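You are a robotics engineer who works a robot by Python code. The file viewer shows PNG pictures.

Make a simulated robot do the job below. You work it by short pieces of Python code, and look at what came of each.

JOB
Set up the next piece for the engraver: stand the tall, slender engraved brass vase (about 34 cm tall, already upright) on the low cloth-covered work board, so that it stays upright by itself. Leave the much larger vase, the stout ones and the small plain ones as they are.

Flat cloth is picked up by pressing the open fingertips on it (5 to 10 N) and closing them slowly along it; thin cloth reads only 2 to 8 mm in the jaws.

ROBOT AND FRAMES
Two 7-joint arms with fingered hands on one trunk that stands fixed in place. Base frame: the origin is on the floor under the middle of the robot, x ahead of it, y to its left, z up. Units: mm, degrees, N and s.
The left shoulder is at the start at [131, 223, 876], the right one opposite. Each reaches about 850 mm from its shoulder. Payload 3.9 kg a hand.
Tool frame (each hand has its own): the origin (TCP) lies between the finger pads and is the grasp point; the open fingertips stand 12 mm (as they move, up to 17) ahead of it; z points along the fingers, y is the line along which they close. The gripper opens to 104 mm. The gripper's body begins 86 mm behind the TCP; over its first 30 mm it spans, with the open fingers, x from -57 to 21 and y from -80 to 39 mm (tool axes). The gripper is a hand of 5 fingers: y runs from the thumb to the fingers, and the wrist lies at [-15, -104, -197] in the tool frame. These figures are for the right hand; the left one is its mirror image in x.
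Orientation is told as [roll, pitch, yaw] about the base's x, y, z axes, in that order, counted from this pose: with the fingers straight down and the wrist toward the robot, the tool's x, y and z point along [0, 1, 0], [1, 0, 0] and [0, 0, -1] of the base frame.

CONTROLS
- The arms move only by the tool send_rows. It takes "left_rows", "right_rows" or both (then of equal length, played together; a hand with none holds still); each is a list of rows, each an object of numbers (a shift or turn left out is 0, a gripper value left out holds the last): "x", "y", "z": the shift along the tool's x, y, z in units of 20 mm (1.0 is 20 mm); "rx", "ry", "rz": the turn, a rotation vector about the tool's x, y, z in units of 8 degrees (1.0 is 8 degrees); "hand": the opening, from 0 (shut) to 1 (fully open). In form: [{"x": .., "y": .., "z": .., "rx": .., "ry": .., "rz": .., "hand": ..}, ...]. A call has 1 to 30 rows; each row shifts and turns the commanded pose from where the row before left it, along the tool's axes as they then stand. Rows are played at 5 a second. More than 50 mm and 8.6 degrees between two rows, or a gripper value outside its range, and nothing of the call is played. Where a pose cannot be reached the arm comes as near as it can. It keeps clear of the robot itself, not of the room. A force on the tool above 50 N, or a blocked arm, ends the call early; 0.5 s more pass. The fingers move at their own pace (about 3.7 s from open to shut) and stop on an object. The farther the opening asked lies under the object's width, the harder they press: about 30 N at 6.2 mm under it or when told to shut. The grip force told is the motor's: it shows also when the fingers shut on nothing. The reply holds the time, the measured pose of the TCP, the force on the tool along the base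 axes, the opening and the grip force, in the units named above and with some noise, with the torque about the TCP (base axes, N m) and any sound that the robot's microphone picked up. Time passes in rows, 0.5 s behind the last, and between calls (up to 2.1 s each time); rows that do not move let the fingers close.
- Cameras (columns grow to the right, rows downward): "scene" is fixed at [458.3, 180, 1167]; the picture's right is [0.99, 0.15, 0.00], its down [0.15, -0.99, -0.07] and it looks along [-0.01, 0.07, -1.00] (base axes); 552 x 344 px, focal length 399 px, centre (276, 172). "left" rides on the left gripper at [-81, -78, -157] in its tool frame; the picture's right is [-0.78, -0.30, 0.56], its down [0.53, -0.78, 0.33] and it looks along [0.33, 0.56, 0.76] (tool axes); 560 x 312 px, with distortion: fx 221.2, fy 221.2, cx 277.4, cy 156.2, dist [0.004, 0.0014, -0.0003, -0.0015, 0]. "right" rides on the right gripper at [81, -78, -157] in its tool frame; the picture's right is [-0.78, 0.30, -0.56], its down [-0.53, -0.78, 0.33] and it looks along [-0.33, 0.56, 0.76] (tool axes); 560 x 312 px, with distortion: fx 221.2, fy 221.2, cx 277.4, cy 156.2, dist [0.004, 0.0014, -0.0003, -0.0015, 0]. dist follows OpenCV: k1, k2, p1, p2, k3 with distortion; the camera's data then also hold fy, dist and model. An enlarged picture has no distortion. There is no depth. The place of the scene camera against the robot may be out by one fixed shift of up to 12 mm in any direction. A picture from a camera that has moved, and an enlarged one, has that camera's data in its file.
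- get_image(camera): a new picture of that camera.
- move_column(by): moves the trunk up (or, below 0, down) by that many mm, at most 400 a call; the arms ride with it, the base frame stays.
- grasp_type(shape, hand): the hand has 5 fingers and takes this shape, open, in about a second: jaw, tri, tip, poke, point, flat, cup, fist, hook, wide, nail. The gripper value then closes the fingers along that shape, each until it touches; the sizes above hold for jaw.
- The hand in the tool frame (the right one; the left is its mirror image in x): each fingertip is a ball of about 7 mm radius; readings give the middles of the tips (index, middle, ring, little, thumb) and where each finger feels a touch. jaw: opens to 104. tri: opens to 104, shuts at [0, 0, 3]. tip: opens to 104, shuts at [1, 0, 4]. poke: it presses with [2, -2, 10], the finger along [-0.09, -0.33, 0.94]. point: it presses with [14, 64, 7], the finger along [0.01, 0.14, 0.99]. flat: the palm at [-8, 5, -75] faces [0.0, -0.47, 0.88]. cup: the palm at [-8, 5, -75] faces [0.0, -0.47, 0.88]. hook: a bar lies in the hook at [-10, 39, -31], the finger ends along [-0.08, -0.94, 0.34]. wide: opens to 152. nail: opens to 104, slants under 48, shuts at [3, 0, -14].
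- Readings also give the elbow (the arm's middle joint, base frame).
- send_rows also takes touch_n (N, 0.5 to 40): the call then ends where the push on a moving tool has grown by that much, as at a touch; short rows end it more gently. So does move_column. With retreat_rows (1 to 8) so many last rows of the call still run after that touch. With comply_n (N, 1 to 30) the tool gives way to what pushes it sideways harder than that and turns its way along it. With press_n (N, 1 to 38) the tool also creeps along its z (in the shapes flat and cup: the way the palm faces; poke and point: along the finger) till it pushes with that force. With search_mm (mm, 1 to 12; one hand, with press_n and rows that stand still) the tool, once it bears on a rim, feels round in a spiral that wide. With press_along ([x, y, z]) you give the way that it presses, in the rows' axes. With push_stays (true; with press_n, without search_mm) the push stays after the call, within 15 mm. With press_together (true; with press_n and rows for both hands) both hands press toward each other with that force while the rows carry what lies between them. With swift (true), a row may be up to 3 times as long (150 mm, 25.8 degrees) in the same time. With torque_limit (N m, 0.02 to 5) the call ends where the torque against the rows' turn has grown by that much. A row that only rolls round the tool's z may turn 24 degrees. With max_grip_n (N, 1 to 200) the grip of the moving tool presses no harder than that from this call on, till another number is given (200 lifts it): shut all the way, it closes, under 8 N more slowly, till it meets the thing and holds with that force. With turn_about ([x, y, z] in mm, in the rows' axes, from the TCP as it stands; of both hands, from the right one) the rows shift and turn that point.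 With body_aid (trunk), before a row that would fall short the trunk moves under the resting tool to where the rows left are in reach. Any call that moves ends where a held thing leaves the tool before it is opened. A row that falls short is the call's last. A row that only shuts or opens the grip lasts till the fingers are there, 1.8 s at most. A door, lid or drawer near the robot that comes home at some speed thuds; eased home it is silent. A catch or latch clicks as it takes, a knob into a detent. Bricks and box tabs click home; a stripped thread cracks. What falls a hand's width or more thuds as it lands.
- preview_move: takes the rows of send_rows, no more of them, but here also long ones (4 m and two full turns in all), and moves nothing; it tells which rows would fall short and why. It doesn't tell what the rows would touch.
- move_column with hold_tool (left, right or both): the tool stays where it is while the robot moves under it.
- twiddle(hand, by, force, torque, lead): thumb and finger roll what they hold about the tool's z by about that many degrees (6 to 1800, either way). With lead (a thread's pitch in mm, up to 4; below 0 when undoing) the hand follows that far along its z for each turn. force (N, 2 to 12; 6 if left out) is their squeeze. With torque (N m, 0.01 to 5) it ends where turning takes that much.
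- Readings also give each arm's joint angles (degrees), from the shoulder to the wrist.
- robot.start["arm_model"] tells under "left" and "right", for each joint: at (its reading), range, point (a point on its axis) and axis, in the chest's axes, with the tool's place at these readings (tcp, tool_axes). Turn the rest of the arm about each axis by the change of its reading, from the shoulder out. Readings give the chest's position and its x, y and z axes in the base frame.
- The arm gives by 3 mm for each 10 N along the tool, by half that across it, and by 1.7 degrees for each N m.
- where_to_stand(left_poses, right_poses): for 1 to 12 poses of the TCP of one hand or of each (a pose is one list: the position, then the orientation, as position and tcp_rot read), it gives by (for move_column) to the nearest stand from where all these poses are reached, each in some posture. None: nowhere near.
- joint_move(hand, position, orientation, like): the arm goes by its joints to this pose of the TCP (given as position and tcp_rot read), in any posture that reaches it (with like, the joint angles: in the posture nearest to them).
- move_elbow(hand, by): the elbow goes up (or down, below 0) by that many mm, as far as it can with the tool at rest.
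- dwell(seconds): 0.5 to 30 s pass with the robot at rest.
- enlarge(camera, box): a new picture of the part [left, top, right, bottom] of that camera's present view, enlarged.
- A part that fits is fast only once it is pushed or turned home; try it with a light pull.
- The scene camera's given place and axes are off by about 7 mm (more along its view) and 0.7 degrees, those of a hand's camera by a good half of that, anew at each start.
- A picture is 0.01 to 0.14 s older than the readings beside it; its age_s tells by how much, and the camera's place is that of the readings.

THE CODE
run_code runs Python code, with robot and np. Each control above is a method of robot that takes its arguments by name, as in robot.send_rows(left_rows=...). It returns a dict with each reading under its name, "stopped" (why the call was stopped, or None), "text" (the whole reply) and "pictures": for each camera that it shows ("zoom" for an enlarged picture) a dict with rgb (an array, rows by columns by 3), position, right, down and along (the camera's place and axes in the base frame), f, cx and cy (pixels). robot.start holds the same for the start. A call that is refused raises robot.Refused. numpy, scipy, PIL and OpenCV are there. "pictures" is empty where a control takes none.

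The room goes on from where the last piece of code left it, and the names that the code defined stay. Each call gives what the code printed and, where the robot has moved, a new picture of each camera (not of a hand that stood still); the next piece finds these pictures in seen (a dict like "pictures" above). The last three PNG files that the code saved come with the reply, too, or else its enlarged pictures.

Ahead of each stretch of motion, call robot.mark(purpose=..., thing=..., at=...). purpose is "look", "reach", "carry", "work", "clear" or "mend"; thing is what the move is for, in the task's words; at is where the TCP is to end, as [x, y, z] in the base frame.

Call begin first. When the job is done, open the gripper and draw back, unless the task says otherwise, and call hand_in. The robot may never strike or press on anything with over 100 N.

Request:
begin()

```text
The code runs in /workdir/runs/start0.
t: 0.0
left_position: [287.7, 328.7, 443.3]
left_tcp_rot: [-0.1, 0.0, 0.1]
left_contact_force: [0.8, 0.8, -0.2]
left_torque: [-0.04, 0.0, -0.02]
left_gripper_width: 103.6
left_finger_force: 0.0
left_shape: jaw
left_fingertips: [[-6.3, 58.4, 2.8], [11.1, 59.3, 3.9], [28.1, 59.9, 0.3], [43.2, 57.1, -17.9], [0.7, -58.9, 1.7]]
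left_joint angles: [-34.9, 28.5, 17.3, 137.3, 20.4, -42.4, 14.9]
left_elbow: [-110.3, 384.4, 717.3]
right_position: [366.1, 41.9, 492.9]
right_tcp_rot: [0.0, 0.1, -0.1]
right_contact_force: [0.4, -0.1, 1.0]
right_torque: [0.02, 0.0, -0.03]
right_gripper_width: 103.6
right_finger_force: 0.0
right_shape: jaw
right_fingertips: [[6.6, 57.8, 2.7], [-11.4, 58.3, 4.5], [-27.9, 59.1, 0.1], [-42.9, 57.2, -19.0], [-0.2, -58.8, 2.1]]
right_joint angles: [11.5, -7.7, -52.9, 123.0, -42.0, -90.2, 36.2]
right_elbow: [65.3, -160.3, 558.9]
trunk travel left (down, up): [-35.0, 356.0]
chest position: [94.6, 1.6, 892.6]
chest axes: [[0.9026, -0.0007, -0.4306], [0.0, 1.0, -0.0017], [0.4306, 0.0015, 0.9026]]
at 0 s; pictures: scene, right, left
```

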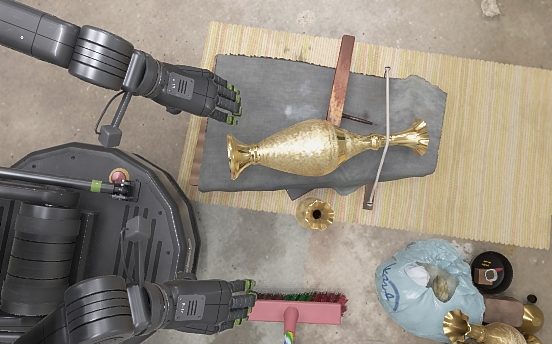

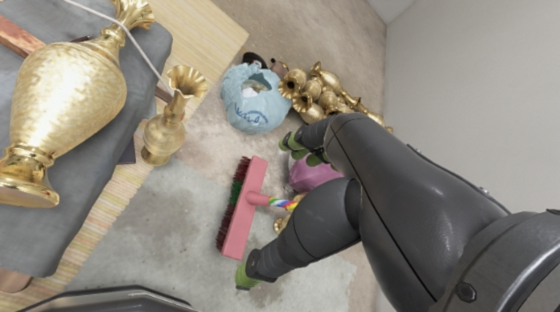

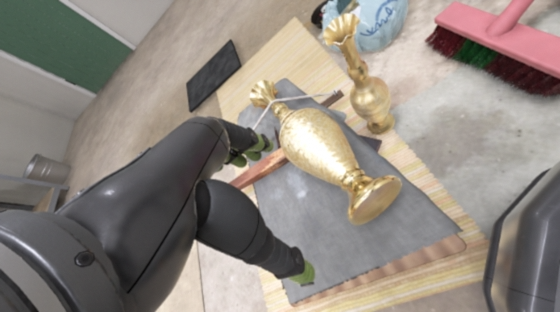

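```python
from PIL import Image
s=robot.start
print(s.keys())
for k,p in s['pictures'].items():
    print(k,{a:b for a,b in p.items() if a!='rgb'})
print(s['arm_model'])
r=robot.enlarge(camera='scene',box=[170,20,470,240])
Image.fromarray(r['pictures']['zoom']['rgb']).save('a.png'); print({a:b for a,b in r['pictures']['zoom'].items() if a!='rgb'},r['pictures']['zoom']['rgb'].shape)
zs=r['pictures']['zoom']
r=robot.enlarge(camera='right',box=[110,50,250,180])
Image.fromarray(r['pictures']['zoom']['rgb']).save('b.png'); zr=r['pictures']['zoom']
r=robot.enlarge(camera='left',box=[290,0,430,150])
Image.fromarray(r['pictures']['zoom']['rgb']).save('c.png'); zl=r['pictures']['zoom']
```

```text
dict_keys(['stopped', 'text', 't', 'left_position', 'left_tcp_rot', 'left_contact_force', 'left_torque', 'left_gripper_width', 'left_finger_force', 'left_shape', 'left_fingertips', 'left_joint angles', 'left_elbow', 'right_position', 'right_tcp_rot', 'right_contact_force', 'right_torque', 'right_gripper_width', 'right_finger_force', 'right_shape', 'right_fingertips', 'right_joint angles', 'right_elbow', 'trunk travel left (down, up)', 'chest position', 'chest axes', 'pictures', 'arm_model'])
scene {'position': array([ 458.3,  180. , 1167. ]), 'right': array([0.9885, 0.1513, 0.    ]), 'down': array([ 0.1509, -0.9858, -0.0734]), 'along': array([-0.0111,  0.0726, -0.9973]), 'f': 399.2, 'cx': 276.0, 'cy': 172.0, 'age_s': 0.029}
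right {'position': array([288.7, 123.8, 650.1]), 'right': array([ 0.2971, -0.7759,  0.5564]), 'down': array([-0.7765, -0.5355, -0.332 ]), 'along': array([ 0.5556, -0.3335, -0.7617]), 'f': 221.2, 'cx': 277.4, 'cy': 156.2, 'fy': 221.2, 'dist': array([ 0.004 ,  0.0014, -0.0003, -0.0015,  0.    ]), 'model': 'radial', 'age_s': 0.034}
left {'position': array([208.9, 246.6, 600.3]), 'right': array([-0.2954, -0.7768, -0.5562]), 'down': array([-0.7766,  0.5343, -0.3336]), 'along': array([ 0.5564,  0.3334, -0.7611]), 'f': 221.2, 'cx': 277.4, 'cy': 156.2, 'fy': 221.2, 'dist': array([ 0.004 ,  0.0014, -0.0003, -0.0015,  0.    ]), 'model': 'radial', 'age_s': 0.044}
{'left': {'at': [-34.88, 28.46, 17.26, 137.25, 20.42, -42.44, 14.86], 'range': [[-66.0, 170.0], [-23.0, 147.0], [-147.0, 147.0], [2.0, 144.0], [-164.0, 164.0], [-115.0, 115.0], [-172.0, 172.0]], 'point': [[39.4, 152.1, 0.7], [39.4, 221.6, 0.8], [-10.0, 268.5, -70.0], [-108.1, 383.2, -243.8], [-9.7, 376.8, -236.9], [186.8, 341.4, -188.1], [235.6, 341.5, -213.5]], 'axis': [[0.0007, -1.0, -0.0015], [0.8204, 0.0014, -0.5717], [0.503, -0.4773, 0.7206], [-0.0161, -0.8387, -0.5443], [-0.9559, 0.1726, -0.2375], [-0.1174, -0.9662, -0.2294], [-0.887, -0.0018, 0.4617]], 'slides': [False, False, False, False, False, False, False], 'tcp': [366.0, 326.8, -321.2], 'tool_axes': [[-0.001, 1.0, 0.002], [0.9026, 0.0, 0.4306], [0.4306, 0.0023, -0.9026]]}, 'right': {'at': [11.54, -7.68, -52.91, 122.99, -42.03, -90.22, 36.2], 'range': [[-66.0, 170.0], [-23.0, 147.0], [-147.0, 147.0], [2.0, 144.0], [-164.0, 164.0], [-115.0, 115.0], [-172.0, 172.0]], 'point': [[39.7, -155.0, 0.3], [39.7, -224.5, 0.2], [59.2, -211.2, -95.2], [116.1, -164.4, -313.3], [161.3, -96.5, -257.6], [237.2, 24.7, -109.9], [286.0, 24.8, -135.3]], 'axis': [[0.0007, -1.0, -0.0015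], [-0.9797, -0.0004, -0.2003], [0.1984, 0.1352, -0.9707], [0.7981, -0.5973, 0.0799], [0.3692, 0.5894, 0.7185], [0.2739, -0.8078, 0.522], [0.8867, 0.0018, -0.4624]], 'slides': [False, False, False, False, False, False, False], 'tcp': [416.3, 40.2, -243.0], 'tool_axes': [[-0.001, 1.0, 0.0022], [0.9029, -0.0001, 0.4299], [0.4299, 0.0024, -0.9029]]}}
{'position': array([ 458.3,  180. , 1167. ]), 'right': array([0.9885, 0.1513, 0.    ]), 'down': array([ 0.1509, -0.9858, -0.0734]), 'along': array([-0.0111,  0.0726, -0.9973]), 'f': 624.3, 'cx': 207.2, 'cy': 237.7, 'age_s': 0.029} (344, 552, 3)
at 0 s; pictures: a.png, b.png, c.png
```

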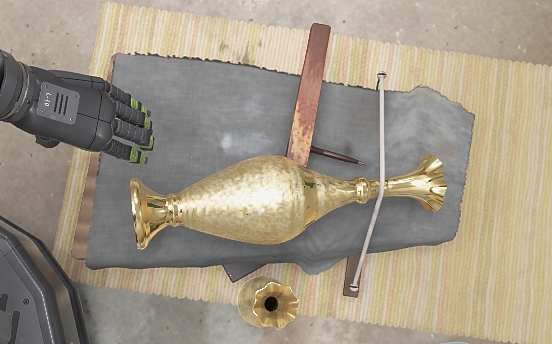

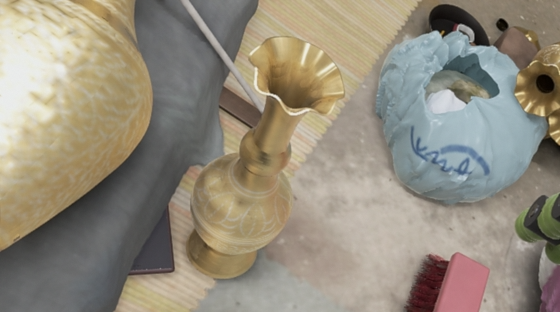

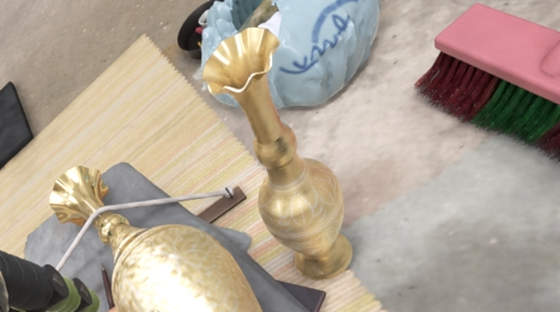

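```python
import cv2
def ray(p,u,v):
    if 'dist' in p and p.get('dist') is not None:
        K=np.array([[p['f'],0,p['cx']],[0,p.get('fy',p['f']),p['cy']],[0,0,1.]])
        x,y=cv2.undistortPoints(np.array([[[u,v]]],float),K,np.array(p['dist']))[0,0]
    else:
        x=(u-p['cx'])/p['f']; y=(v-p['cy'])/p.get('fy',p['f'])
    d=p['right']*x+p['down']*y+p['along']
    return np.array(p['position'],float),d/np.linalg.norm(d)
def tri(*rays):
    A=np.zeros((3,3));b=np.zeros(3)
    for o,d in rays:
        M=np.eye(3)-np.outer(d,d);A+=M;b+=M@o
    X=np.linalg.solve(A,b)
    return X.round(1),[round(float(np.linalg.norm(np.cross(X-o,d))),1) for o,d in rays]
def onz(p,u,v,z):
    o,d=ray(p,u,v); return (o+d*(z-o[2])/d[2]).round(1)
def proj(p,X):
    d=np.array(X,float)-p['position']; z=d@p['along']
    return np.array([p['cx']+p['f']*(d@p['right'])/z, p['cy']+p.get('fy',p['f'])*(d@p['down'])/z]).round(1)
print('top',tri(ray(zs,275,304),ray(zr,297,75),ray(zl,240,60)))
print('base',tri(ray(zr,222,250),ray(zl,322,255)))
print('belly',tri(ray(zs,265,302),ray(zr,242,204),ray(zl,302,203)))
r=robot.enlarge(camera='scene',box=[360,220,552,344]); Image.fromarray(r['pictures']['zoom']['rgb']).save('a.png')
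r=robot.enlarge(camera='right',box=[220,40,420,260]); Image.fromarray(r['pictures']['zoom']['rgb']).save('b.png')
r=robot.enlarge(camera='left',box=[210,100,500,312]); Image.fromarray(r['pictures']['zoom']['rgb']).save('c.png'); zl2=r['pictures']['zoom']
```

```text
top (array([548.7, 174.7, 329.1]), [8.4, 9.5, 1.2])
base (array([525.1, 181.1,  25.4]), [1.9, 1.9])
belly (array([554.7, 173.9, 103.2]), [11.0, 13.1, 2.6])
at 0 s; pictures: a.png, b.png, c.png
```

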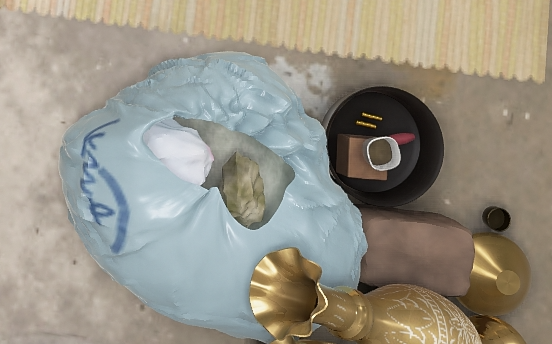

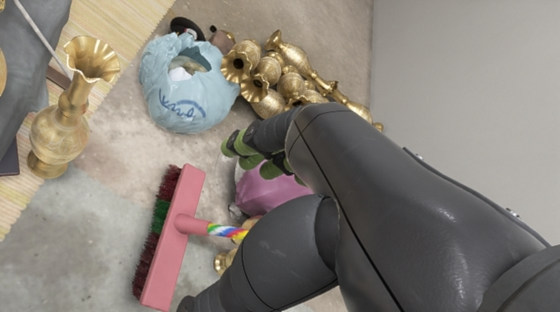

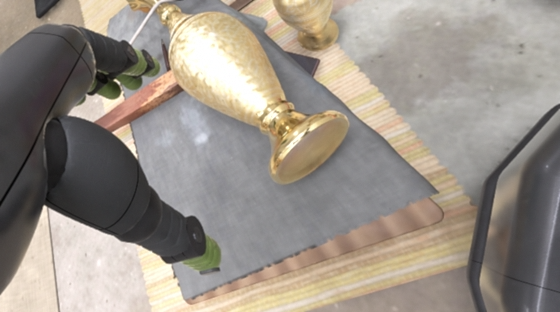

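```python
print('top',tri(ray(zr,297,75),ray(zl,240,60)))
print('belly',tri(ray(zr,242,204),ray(zl,302,203)))
print('knob',tri(ray(zr,264,156),ray(zl,277,148)))
def Z(cam,box,name,sc=2):
    p=robot.enlarge(camera=cam,box=box)['pictures']['zoom']
    q=dict(p); im=Image.fromarray(p['rgb']); im=im.resize((im.width*sc,im.height*sc),Image.LANCZOS); im.save(name)
    q['rgb']=np.array(im); q['f']=p['f']*sc; q['cx']=(p['cx'])*sc; q['cy']=(p['cy'])*sc
    if 'fy' in p: q['fy']=p['fy']*sc
    return q
A=Z('right',[130,58,220,172],'a.png')
B=Z('left',[310,5,410,140],'b.png')
C=Z('scene',[180,40,380,240],'c.png')
print({a:b for a,b in A.items() if a!='rgb'})
```

```text
top (array([528.6, 179. , 347.3]), [1.3, 1.3])
belly (array([524.9, 179.4, 149.5]), [0.1, 0.1])
knob (array([528.1, 179. , 240.8]), [0.6, 0.6])
{'position': array([288.7, 123.8, 650.1]), 'right': array([ 0.2971, -0.7759,  0.5564]), 'down': array([-0.7765, -0.5355, -0.332 ]), 'along': array([ 0.5556, -0.3335, -0.7617]), 'f': 1212.6, 'cx': 1118.6, 'cy': 537.0, 'age_s': 0.034}
at 0 s; pictures: a.png, b.png, c.png
```

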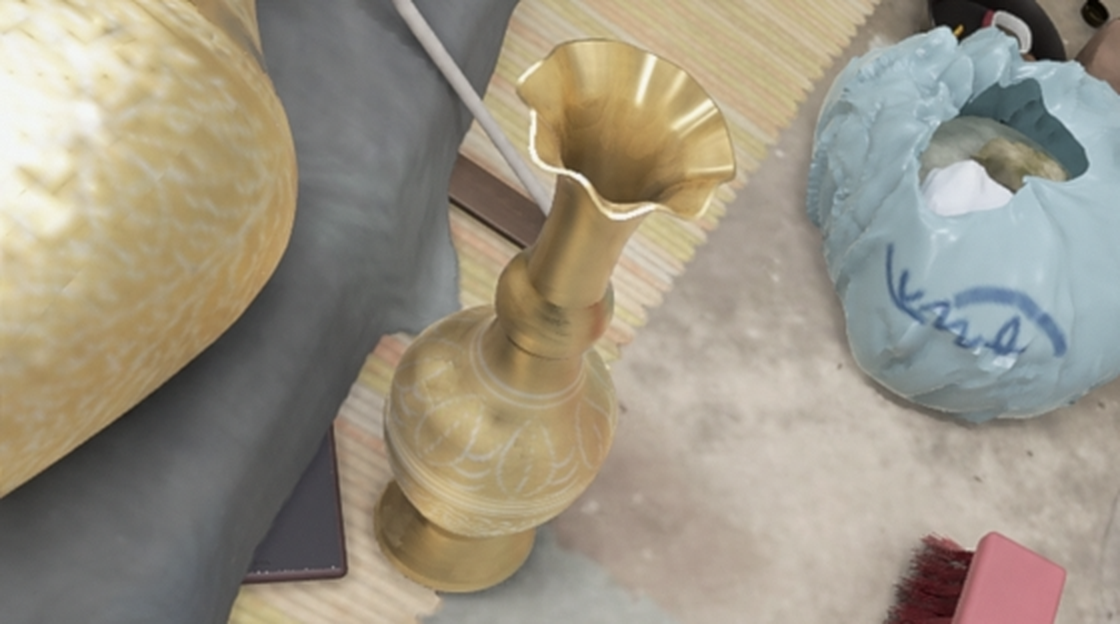

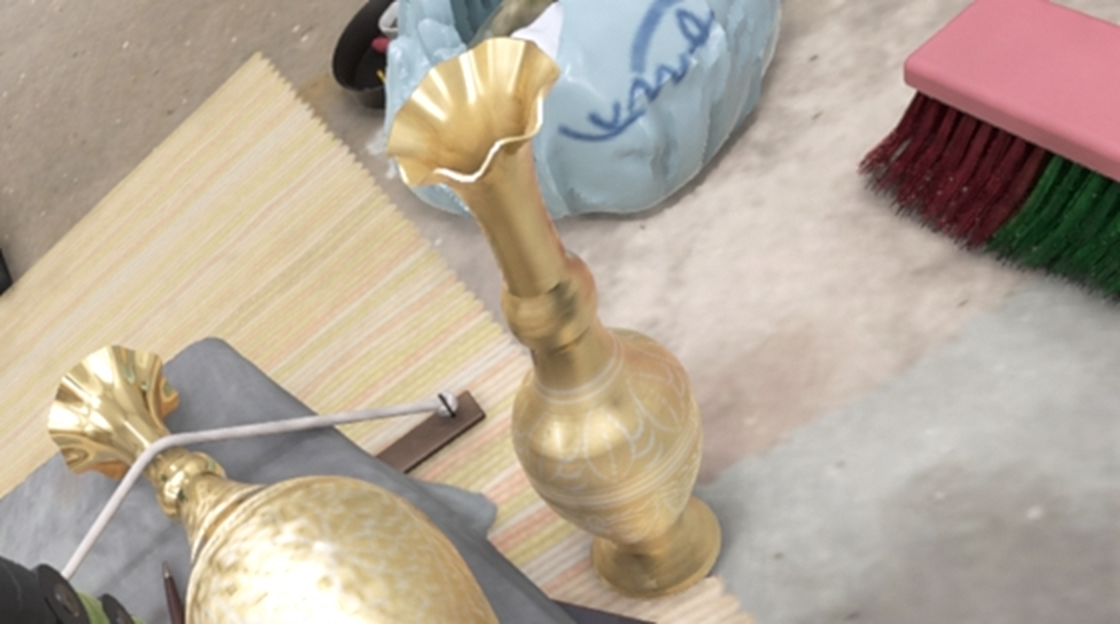

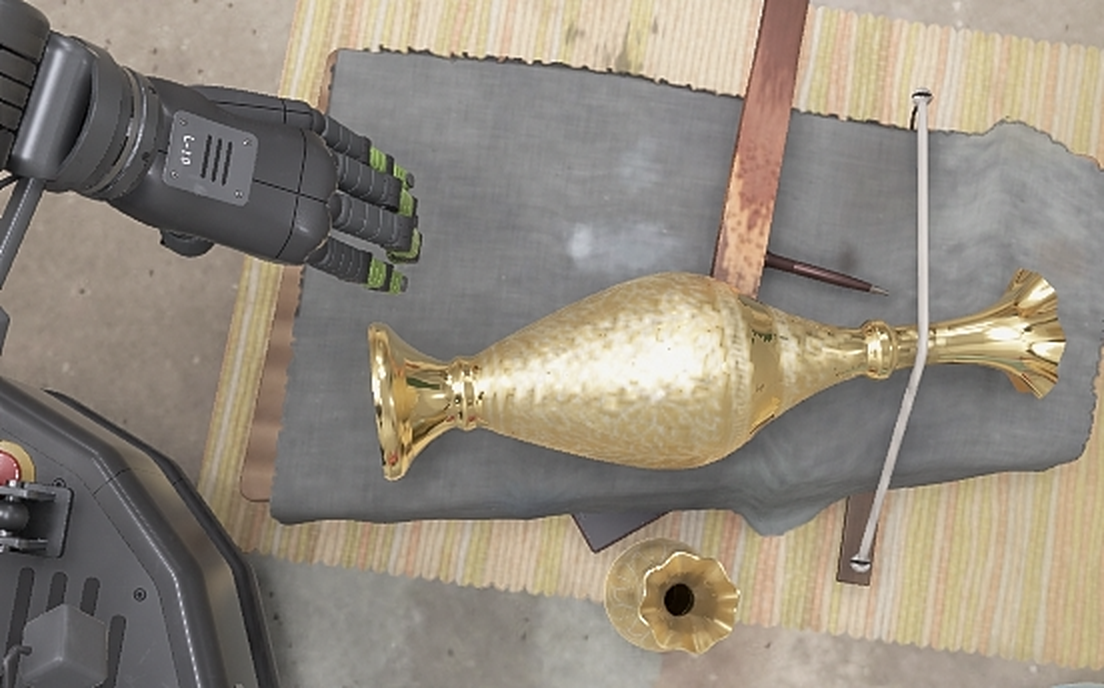

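```python
from scipy.spatial.transform import Rotation as Rot
from PIL import ImageDraw
R0=np.array([[0,1,0],[1,0,0],[0,0,-1.]]).T
def Rof(rpy): return Rot.from_euler('xyz',rpy,degrees=True).as_matrix()@R0
def rpyof(R): return Rot.from_matrix(R@R0.T).as_euler('xyz',degrees=True)
def tips(st,h): return np.array(st[h+'_position'])+np.array(st[h+'_fingertips'])@Rof(st[h+'_tcp_rot']).T
def mark(q,pts,name,col='red'):
    im=Image.fromarray(q['rgb']); d=ImageDraw.Draw(im)
    for X in pts:
        u,v=proj(q,X); d.ellipse([u-3,v-3,u+3,v+3],outline=col,width=2)
    im.save(name)
D=Z('scene',[170,65,262,135],'a.png'); mark(D,tips(s,'left'),'a.png')
E=Z('scene',[190,268,282,338],'b.png'); mark(E,tips(s,'right'),'b.png')
F=Z('scene',[270,180,362,240],'c.png')
print(tips(s,'left'),tips(s,'right'))
print([proj(D,X) for X in tips(s,'left')],D['f'])
print([proj(E,X) for X in tips(s,'right')])
```

```text
[[346.11091513 322.49705946 440.51099983]
 [346.98054845 339.89665739 439.3806328 ]
 [347.55086603 356.90393597 442.95095673]
 [344.72446043 372.03076799 461.12457455]
 [228.79887316 329.29423097 441.59878086]] [[423.90663072  48.39911835 490.09912413]
 [424.3720717   30.39827858 488.29825421]
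 [425.15095078  13.89689405 492.69685125]
 [423.25811236  -1.09982517 511.80013828]
 [307.29616487  41.80263185 490.90262851]]
[array([665.6, 496.8]), array([685.7, 408.6]), array([701. , 316.3]), array([687.8, 207.9]), array([ 54., 367.])] 3923.8
[array([627.5,  83. ]), array([614.4, 188. ]), array([601.4, 292.9]), array([565.2, 411.9]), array([-57.5,  17.3])]
at 0 s; pictures: a.png, b.png, c.png
```

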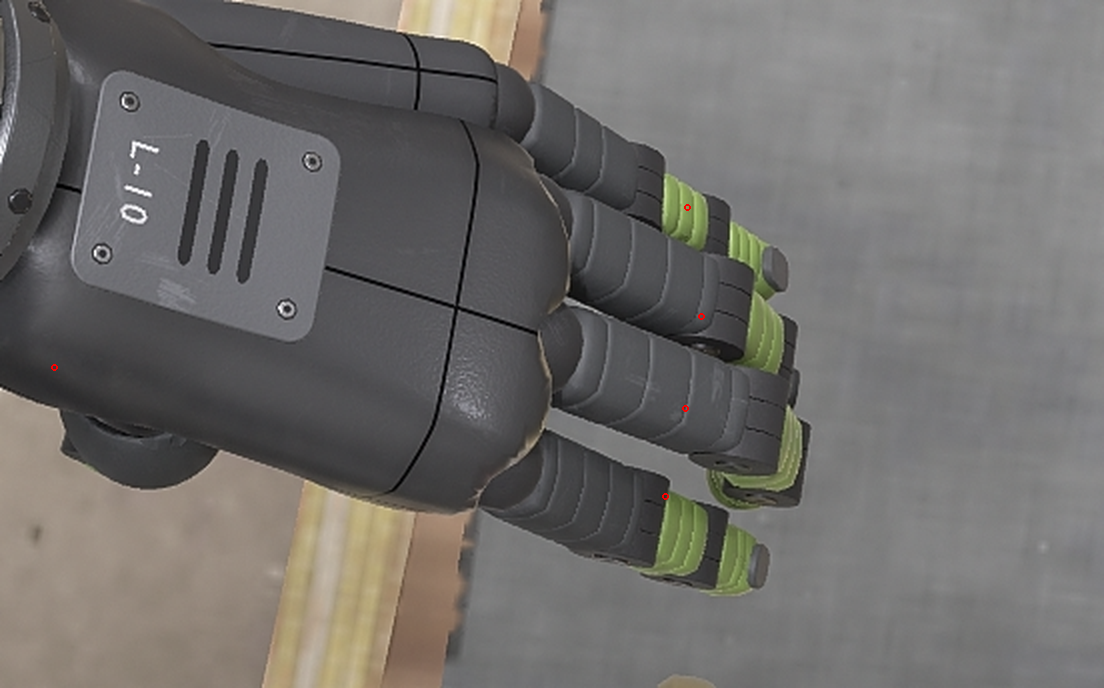

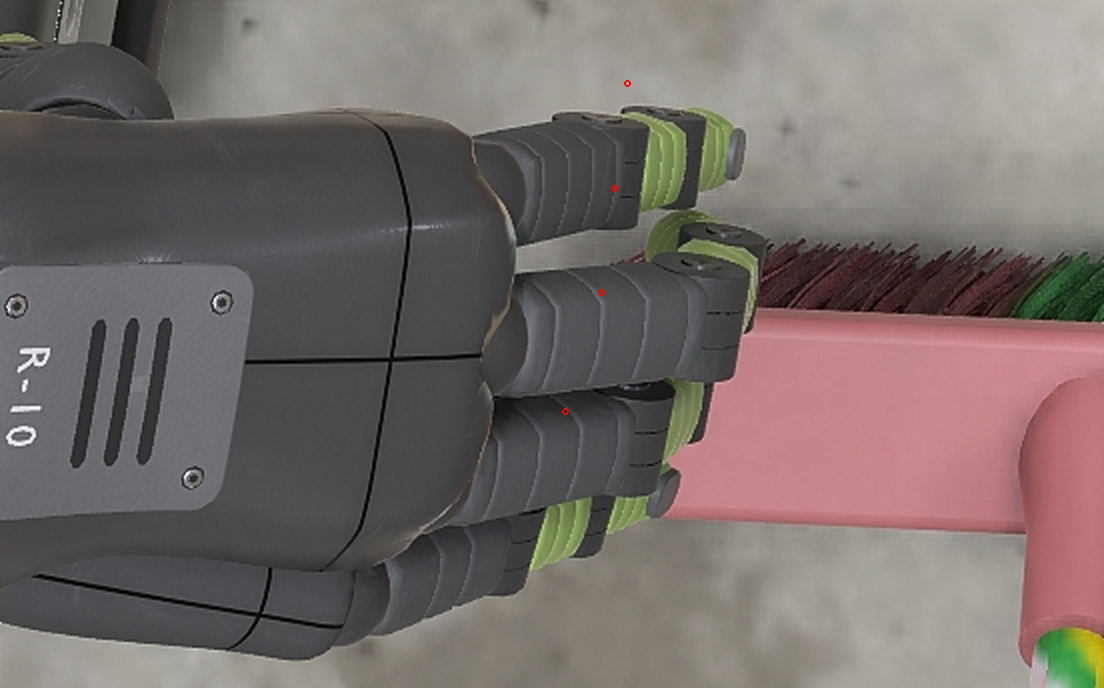

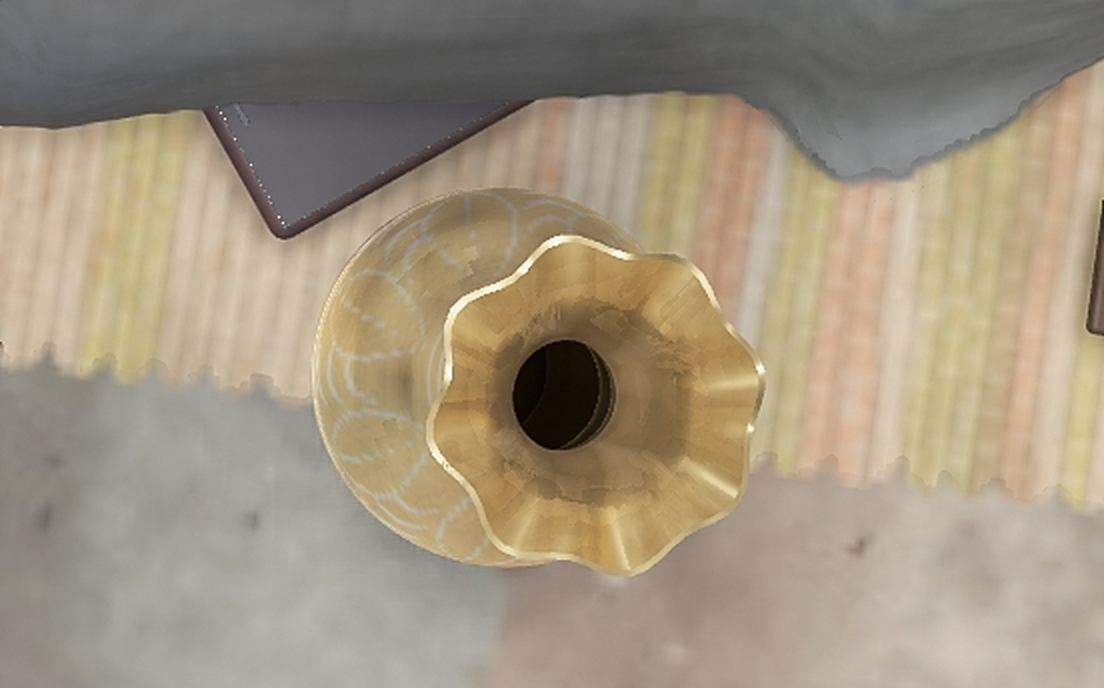

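```python
G=Z('right',[0,150,290,312],'a.png')
H=Z('left',[260,160,500,312],'b.png')
I=Z('scene',[170,160,400,344],'c.png')
```

```text
at 0 s; pictures: a.png, b.png, c.png
```

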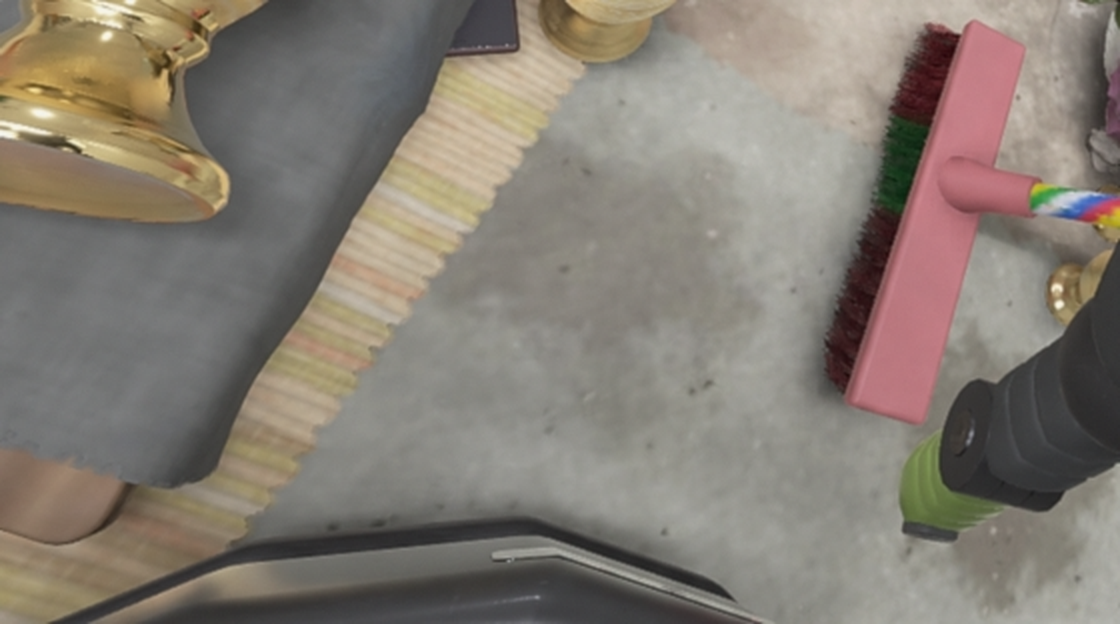

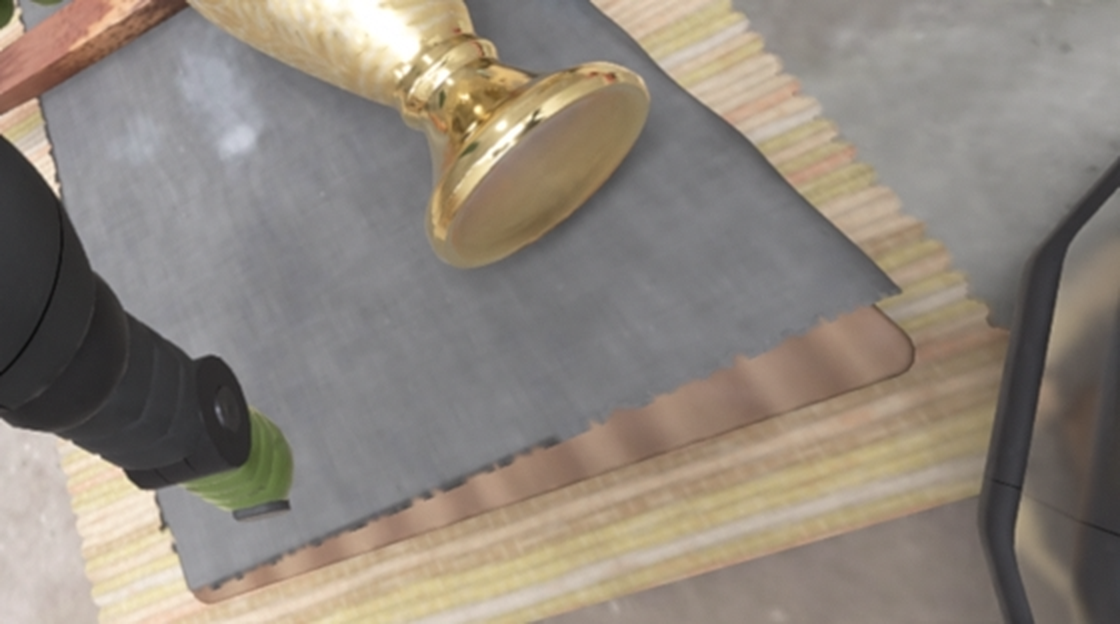

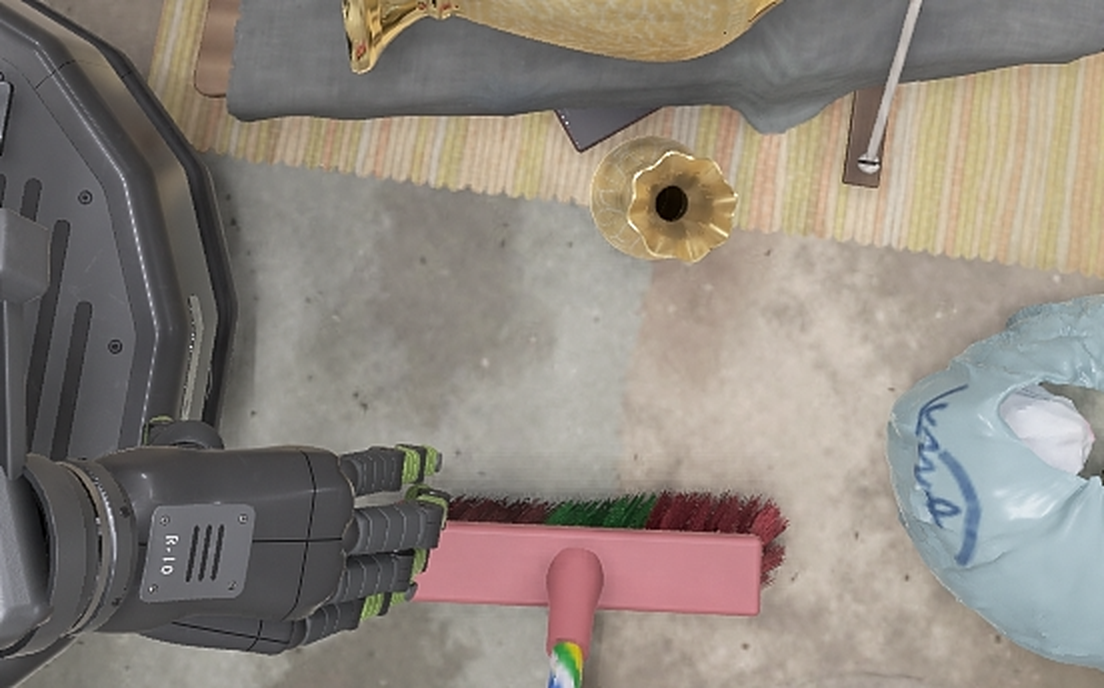

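```python
from scipy.optimize import least_squares
P0=s['pictures']
obs={
'white':[('s',I,485,361),('r',G,711,233),('l',B,1033,514)],
'dark':[('s',I,363,406),('r',G,696,389)],
'book':[('s',F,283,238),('r',A,345,577),('l',zl2,319.5,59)],
'rim':[('s',F,597,404),('r',A,627,128),('l',B,473,112)],
'belly':[('s',F,503,377),('r',A,500,415),('l',B,608,428)],
'bolt':[('s',I,869,163),('l',B,446,403)],
'bcorner':[('s',I,199,91),('r',G,70,542),('l',H,912,366)],
'spot':[('s',C,580,241),('l',H,237,141)],
'broom':[('s',I,760,536),('r',G,973,21),('l',B,907,60)],
'ccorner':[('s',C,338,50),('l',H,194,591)],
'mat':[('r',P0['right'],249,35),('l',B,260,53)],
'li':[('s',D,730,563)],'ri':[('s',E,703,150)]}
known={'li':tips(s,'left')[0],'ri':tips(s,'right')[0]}
zk={'white':0,'dark':0,'mat':3}
names=list(obs); ci={'s':0,'r':1,'l':2}
def adj(p,c):
    q=dict(p); Rm=Rot.from_rotvec(np.radians(c[3:])).as_matrix()
    q['position']=p['position']+c[:3]
    for k in('right','down','along'): q[k]=Rm@p[k]
    return q
X0=[]
for n in names:
    X0.append(known[n] if n in known else tri(*[ray(p,u,v) for _,p,u,v in obs[n]])[0])
def res(x):
    c=x[:18].reshape(3,6); X=x[18:].reshape(-1,3); r=[]
    r+=list(c[0]/[8,8,10,.5,.5,.5])+list(c[1]/[3,3,3,.3,.3,.3])+list(c[2]/[3,3,3,.3,.3,.3])
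    for n,Xn in zip(names,X):
        for k,p,u,v in obs[n]:
            o,d=ray(adj(p,c[ci[k]]),u,v); e=(Xn-o); e/=np.linalg.norm(e)
            r+=list(np.cross(e,d)/(0.0015 if k=='s' else 0.003)/(2 if n in('rim','belly','bcorner','broom') else 1))
        if n in known: r+=list((Xn-known[n])/1.5)
        if n in zk: r.append((Xn[2]-zk[n])/1.5)
    return np.array(r)
sol=least_squares(res,np.r_[np.zeros(18),np.ravel(X0)])
cc=sol.x[:18].reshape(3,6); print(cc.round(2),sol.cost)
for n,X in zip(names,sol.x[18:].reshape(-1,3)): print(n,X.round(1))
```

```text
[[-7.46  2.96  0.83  0.54  0.53 -0.28]
 [ 1.92 -2.49 -1.18 -0.16 -0.2   0.06]
 [-0.64  0.06  1.22 -0.11  0.07 -0.03]] 6.486942988991412
white [4.388e+02 3.270e+01 2.000e-01]
dark [ 3.487e+02 -1.300e+01 -2.000e-01]
book [487.2 202.4   8.6]
rim [536.7 176.4 340.3]
belly [536.2 177.5 135.4]
bolt [705.1 227.1  26.4]
bcorner [199.6 206.   70.6]
spot [437.2 446.5  84.3]
broom [646.3 -46.2 100.2]
ccorner [218.  577.6  75.6]
mat [1231.4  178.6    3. ]
li [346.1 322.7 440.6]
ri [423.9  48.7 490. ]
at 0 s; pictures: none, as the robot has not moved
```

```python
V=np.array([536.5,177.,0])
def prof(p,u,v):
    o,d=ray(p,u,v); dxy=d[:2]; t=((V[:2]-o[:2])@dxy)/(dxy@dxy); X=o+t*d
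    return round(X[2]),round(float(np.cross(dxy/np.linalg.norm(dxy),X[:2]-V[:2])),1)
Aa=adj(A,cc[1]);Ba=adj(B,cc[2]);Fa=adj(F,cc[0])
print([prof(Aa,*q) for q in [(556,185),(545,225),(530,255),(497,295),(500,330),(385,420),(375,520)]])
print([prof(Aa,*q) for q in [(642,222),(620,255),(607,285),(612,312),(585,360),(617,420),(535,545)]])
print([prof(Ba,*q) for q in [(462,197),(485,235),(506,285),(503,315),(532,355),(538,385),(513,430),(592,560)]])
print([prof(Ba,*q) for q in [(532,150),(541,195),(565,252),(594,280),(597,320),(611,340),(700,420),(720,530)]])
print('rim r',np.linalg.norm(onz(Fa,428,428,340)-onz(Fa,766,372,340))/2,'belly r',np.linalg.norm(onz(Fa,503,188,140)-onz(Fa,503,567,140))/2)
# plan view
def plan(p,z,x0=150,x1=950,y0=50,y1=750,k=1.3):
    xs=np.arange(x0,x1,1/k); ys=np.arange(y1,y0,-1/k); XX,YY=np.meshgrid(xs,ys)
    d=np.stack([XX,YY,np.full_like(XX,z)],-1)-p['position']; zz=d@p['along']
    u=p['cx']+p['f']*(d@p['right'])/zz; v=p['cy']+p['f']*(d@p['down'])/zz
    im=cv2.remap(p['rgb'],u.astype('f4'),v.astype('f4'),cv2.INTER_LINEAR); im=Image.fromarray(im); dr=ImageDraw.Draw(im)
    for x in range(200,x1,100):
        for y in range(100,y1,100):
            a,b=(x-x0)*k,(y1-y)*k; dr.line([a-4,b,a+4,b],fill='red');dr.line([a,b-4,a,b+4],fill='red'); dr.text((a+3,b+3),f'{x},{y}',fill='blue')
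    return im
S=Z('scene',[160,20,470,240],'x.png')
plan(adj(S,cc[0]),80).save('a.png')
L=Z('left',[200,60,500,312],'x.png')
plan(adj(L,cc[2]),80).save('b.png')
```

```text
[(303, 12.3), (280, 11.3), (260, 12.3), (229, 17.5), (205, 12.8), (109, 41.2), (-11, 35.2)]
[(305, -13.9), (283, -12.4), (263, -12.8), (249, -18.1), (210, -17.3), (183, -37.8), (25, -35.3)]
[(310, 13.3), (287, 11.8), (257, 12.8), (243, 18.9), (211, 15.7), (190, 19.0), (172, 38.1), (23, 35.8)]
[(311, -14.4), (290, -11.7), (257, -12.1), (235, -18.3), (211, -13.9), (195, -16.2), (112, -40.3), (-4, -33.7)]
rim r 30.81854149696253 belly r 42.108342403851516
at 0 s; pictures: a.png, x.png, b.png
```

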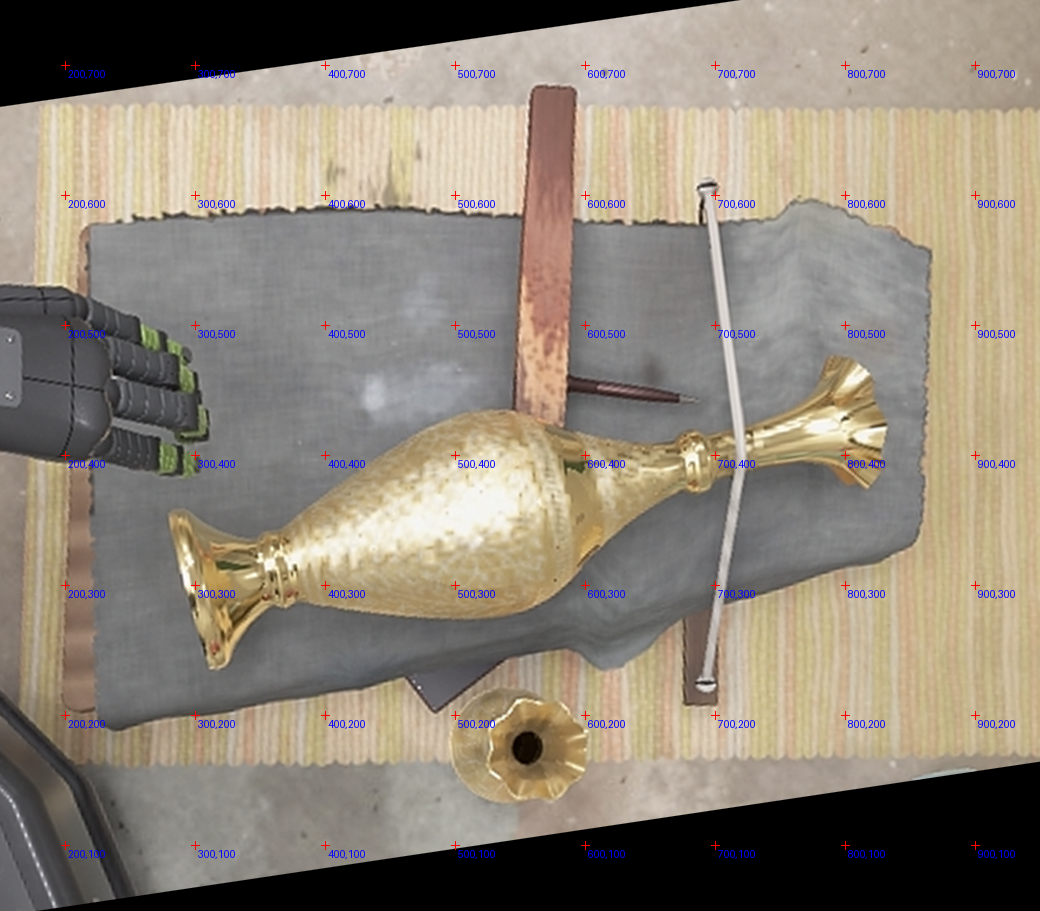

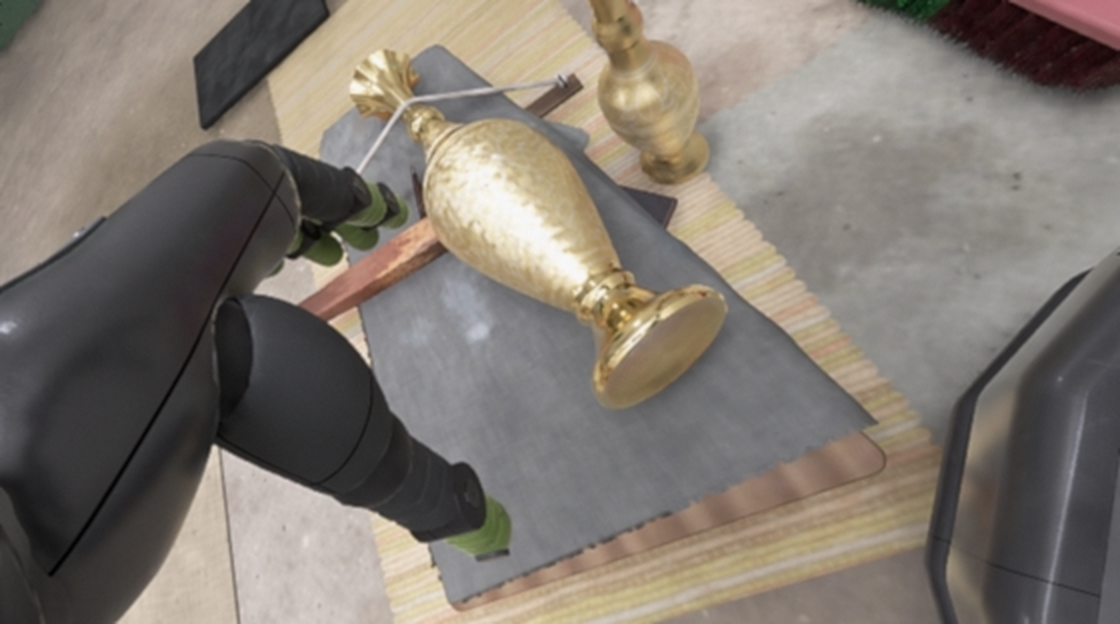

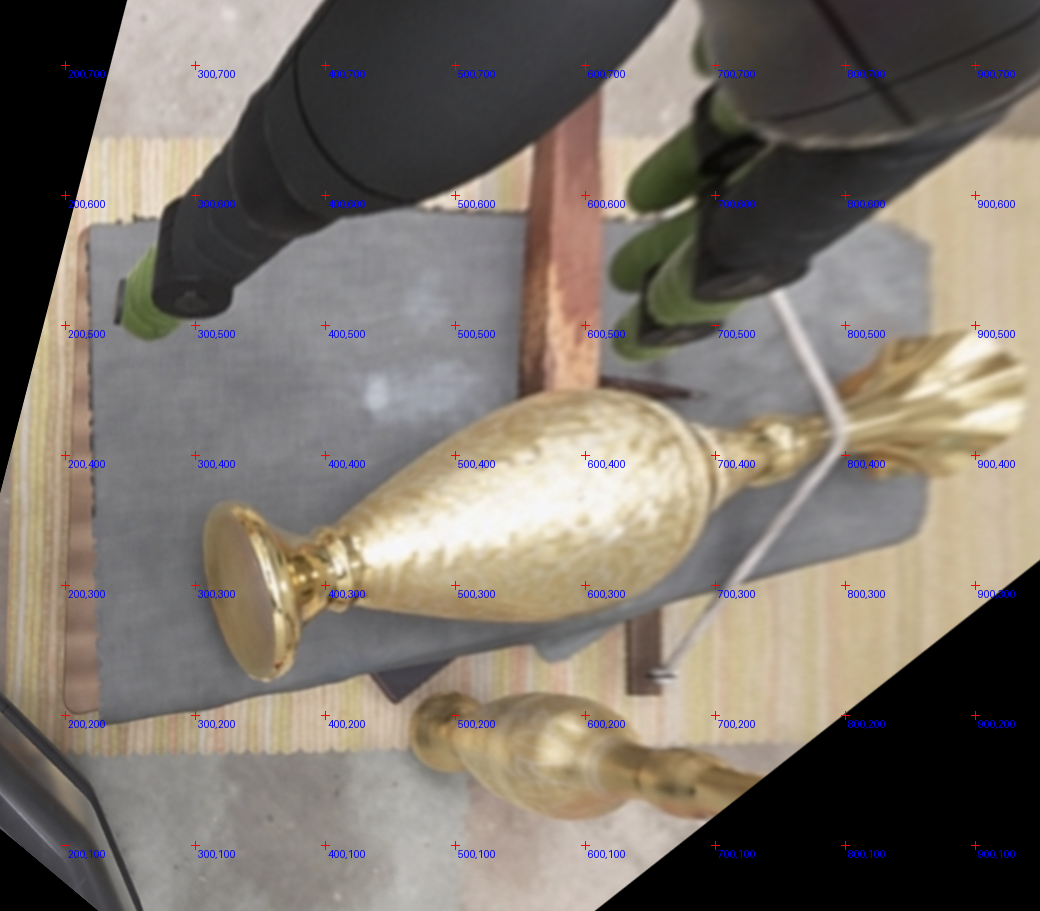

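```python
from scipy.spatial.transform import Slerp
def Rg(yaw,tilt):
    a,t=np.radians([yaw,tilt]); z=np.array([np.cos(t)*np.cos(a),np.cos(t)*np.sin(a),-np.sin(t)]); y=np.array([-np.sin(a),np.cos(a),0]); return np.c_[np.cross(y,z),y,z]
def pose(st): return np.array(st['left_position'],float),Rof(st['left_tcp_rot'])
def rows_from(p,R,poses,hands=None):
    out=[]
    for i,(q,Q) in enumerate(poses):
        d=R.T@(q-p)/20; w=Rot.from_matrix(R.T@Q).as_rotvec(degrees=True)/8
        r=dict(zip(['x','y','z','rx','ry','rz'],map(float,np.r_[d,w])))
        if hands is not None and hands[i] is not None: r['hand']=float(hands[i])
        out.append(r); p,R=q,Q
    return out
def ease(n): t=np.arange(1,n+1)/n; return t*t*(3-2*t)
def bez(pts,t):
    pts=[np.array(p,float) for p in pts]
    while len(pts)>1: pts=[(1-t)*a+t*b for a,b in zip(pts,pts[1:])]
    return pts[0]
def sl(Ra,Rb,t): return Slerp([0,1],Rot.from_matrix([Ra,Rb]))(min(1,max(0,t))).as_matrix()
def lim(rows): return max(20*np.linalg.norm([r['x'],r['y'],r['z']]) for r in rows),max(8*np.linalg.norm([r['rx'],r['ry'],r['rz']]) for r in rows)
p0,Rs=pose(s)
for yaw,tilt in [(-40,25),(-50,25),(-40,30)]:
    R1=Rg(yaw,tilt); g=np.array([536.5,177,284]); pre=g-85*R1[:,2]
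    ps=[(bez([p0,pre-90*R1[:,2],pre],t),sl(Rs,R1,t)) for t in ease(16)]
    R2=Rg(yaw+45,tilt)
    ps2=ps+[(g,R1),(g+[0,0,200],R1),(np.array([470,300,570.]),sl(R1,R2,.5)),(np.array([380,490,520.]),R2),(np.array([380,490,360.]),R2),(np.array([380,490,360.])-100*R2[:,2],R2)]
    rows=rows_from(p0,Rs,ps2)
    print(yaw,tilt,lim(rows[:16]),'wrist',g+R1@[15,-104,-197],rpyof(R1))
    print(robot.preview_move(left_rows=rows)['text'])
```

```text
-40 25 (np.float64(24.25007404881574), np.float64(7.476496278604347)) wrist [328.02233036 216.17117762 353.66118076] [-65.   0.  50.]
every row is in reach
left fingertips at the last pose, as now bent (base frame): [[289.0, 539.0, 408.0], [283.0, 540.0, 392.0], [272.0, 540.0, 378.0], [249.0, 535.0, 373.0], [296.0, 423.0, 403.0]]
-50 25 (np.float64(24.977215952879522), np.float64(6.996959128732794)) wrist [337.99157822 251.77784683 353.66118076] [-65.   0.  40.]
every row is in reach
left fingertips at the last pose, as now bent (base frame): [[300.0, 554.0, 408.0], [294.0, 556.0, 392.0], [283.0, 558.0, 379.0], [259.0, 557.0, 373.0], [286.0, 438.0, 403.0]]
-40 30 (np.float64(24.200935745970323), np.float64(7.129634063646679)) wrist [333.21220748 211.81635364 369.50961894] [-60.   0.  50.]
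every row is in reach
left fingertips at the last pose, as now bent (base frame): [[294.0, 540.0, 415.0], [286.0, 540.0, 400.0], [274.0, 540.0, 387.0], [250.0, 535.0, 384.0], [300.0, 423.0, 410.0]]
at 0 s; pictures: scene
```

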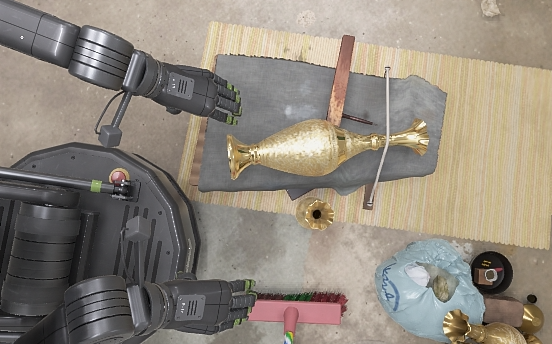

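```python
yaw,tilt=-50,25
R1=Rg(yaw,tilt); g=np.array([536.5,177,284]); pre=g-70*R1[:,2]
ts=ease(15)
ps=[(bez([p0,pre-90*R1[:,2],pre],t),sl(Rs,R1,t)) for t in ts]
rows=rows_from(p0,Rs,ps,[1-0.3*t for t in ts]); print(lim(rows))
robot.mark(purpose='reach',thing='tall slender engraved brass vase',at=g.tolist())
st=robot.send_rows(left_rows=rows); print(st['text'])
```

```text
(np.float64(28.310337004752064), np.float64(7.4913837713900016))
t: 4.3
left_position: [494.7, 223.8, 314.1]
left_tcp_rot: [-64.8, 0.0, 39.7]
left_contact_force: [-0.3, 0.4, 0.1]
left_torque: [0.01, 0.05, -0.03]
left_gripper_width: 74.3
left_finger_force: 0.1
left_shape: jaw
left_fingertips: [[-5.0, 44.0, 3.5], [11.1, 42.6, 3.4], [27.5, 43.8, 0.3], [42.2, 41.6, -11.8], [0.6, -44.4, 2.6]]
left_joint angles: [14.2, 31.5, -33.4, 75.7, 61.0, 23.4, 45.0]
left_elbow: [92.3, 384.6, 591.7]
right_position: [366.4, 42.0, 492.8]
right_tcp_rot: [0.0, 0.1, -0.1]
right_contact_force: [0.1, -0.2, 0.1]
right_torque: [-0.02, 0.0, 0.0]
right_gripper_width: 103.6
right_finger_force: 0.2
right_shape: jaw
right_fingertips: [[6.6, 57.8, 2.7], [-11.4, 58.3, 4.5], [-27.9, 59.1, 0.1], [-42.9, 57.2, -19.0], [-0.2, -58.8, 2.1]]
right_joint angles: [11.5, -7.7, -53.0, 123.0, -42.1, -90.3, 36.2]
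right_elbow: [65.3, -160.3, 558.9]
left joints allow a turn about the tool's z of: [70.0, -10.0]
trunk travel left (down, up): [-35.0, 356.0]
chest position: [95.0, 1.8, 892.8]
chest axes: [[0.9021, -0.0007, -0.4314], [0.0, 1.0, -0.0015], [0.4314, 0.0014, 0.9021]]
at 4 s; pictures: scene, left
```

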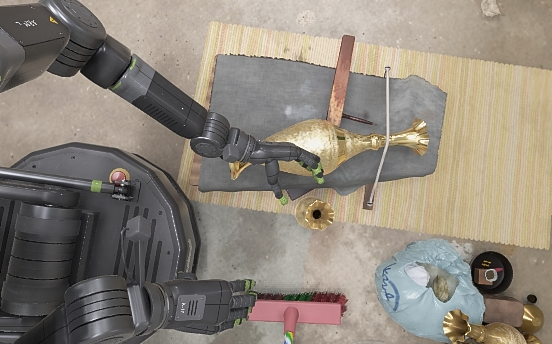

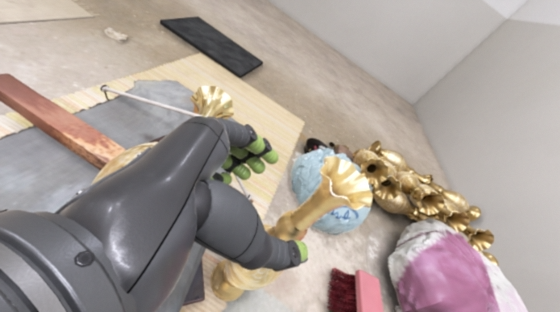

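```python
J=Z('scene',[260,160,352,240],'a.png'); Ja=adj(J,cc[0])
ring=lambda c,r,z:[[c[0]+r*np.cos(a),c[1]+r*np.sin(a),z] for a in np.linspace(0,2*np.pi,24)]
mark(Ja,list(tips(st,'left'))+ring(V,30,340),'a.png')
K=Z('left',[200,140,400,312],'b.png'); Ka=K
mark(K,list(tips(st,'left'))+ring(V,30,340)+ring(V,12,284)+ring(V,18.5,238)+ring(V,35,5),'b.png')
```

```text
at 4 s; pictures: a.png, b.png
```

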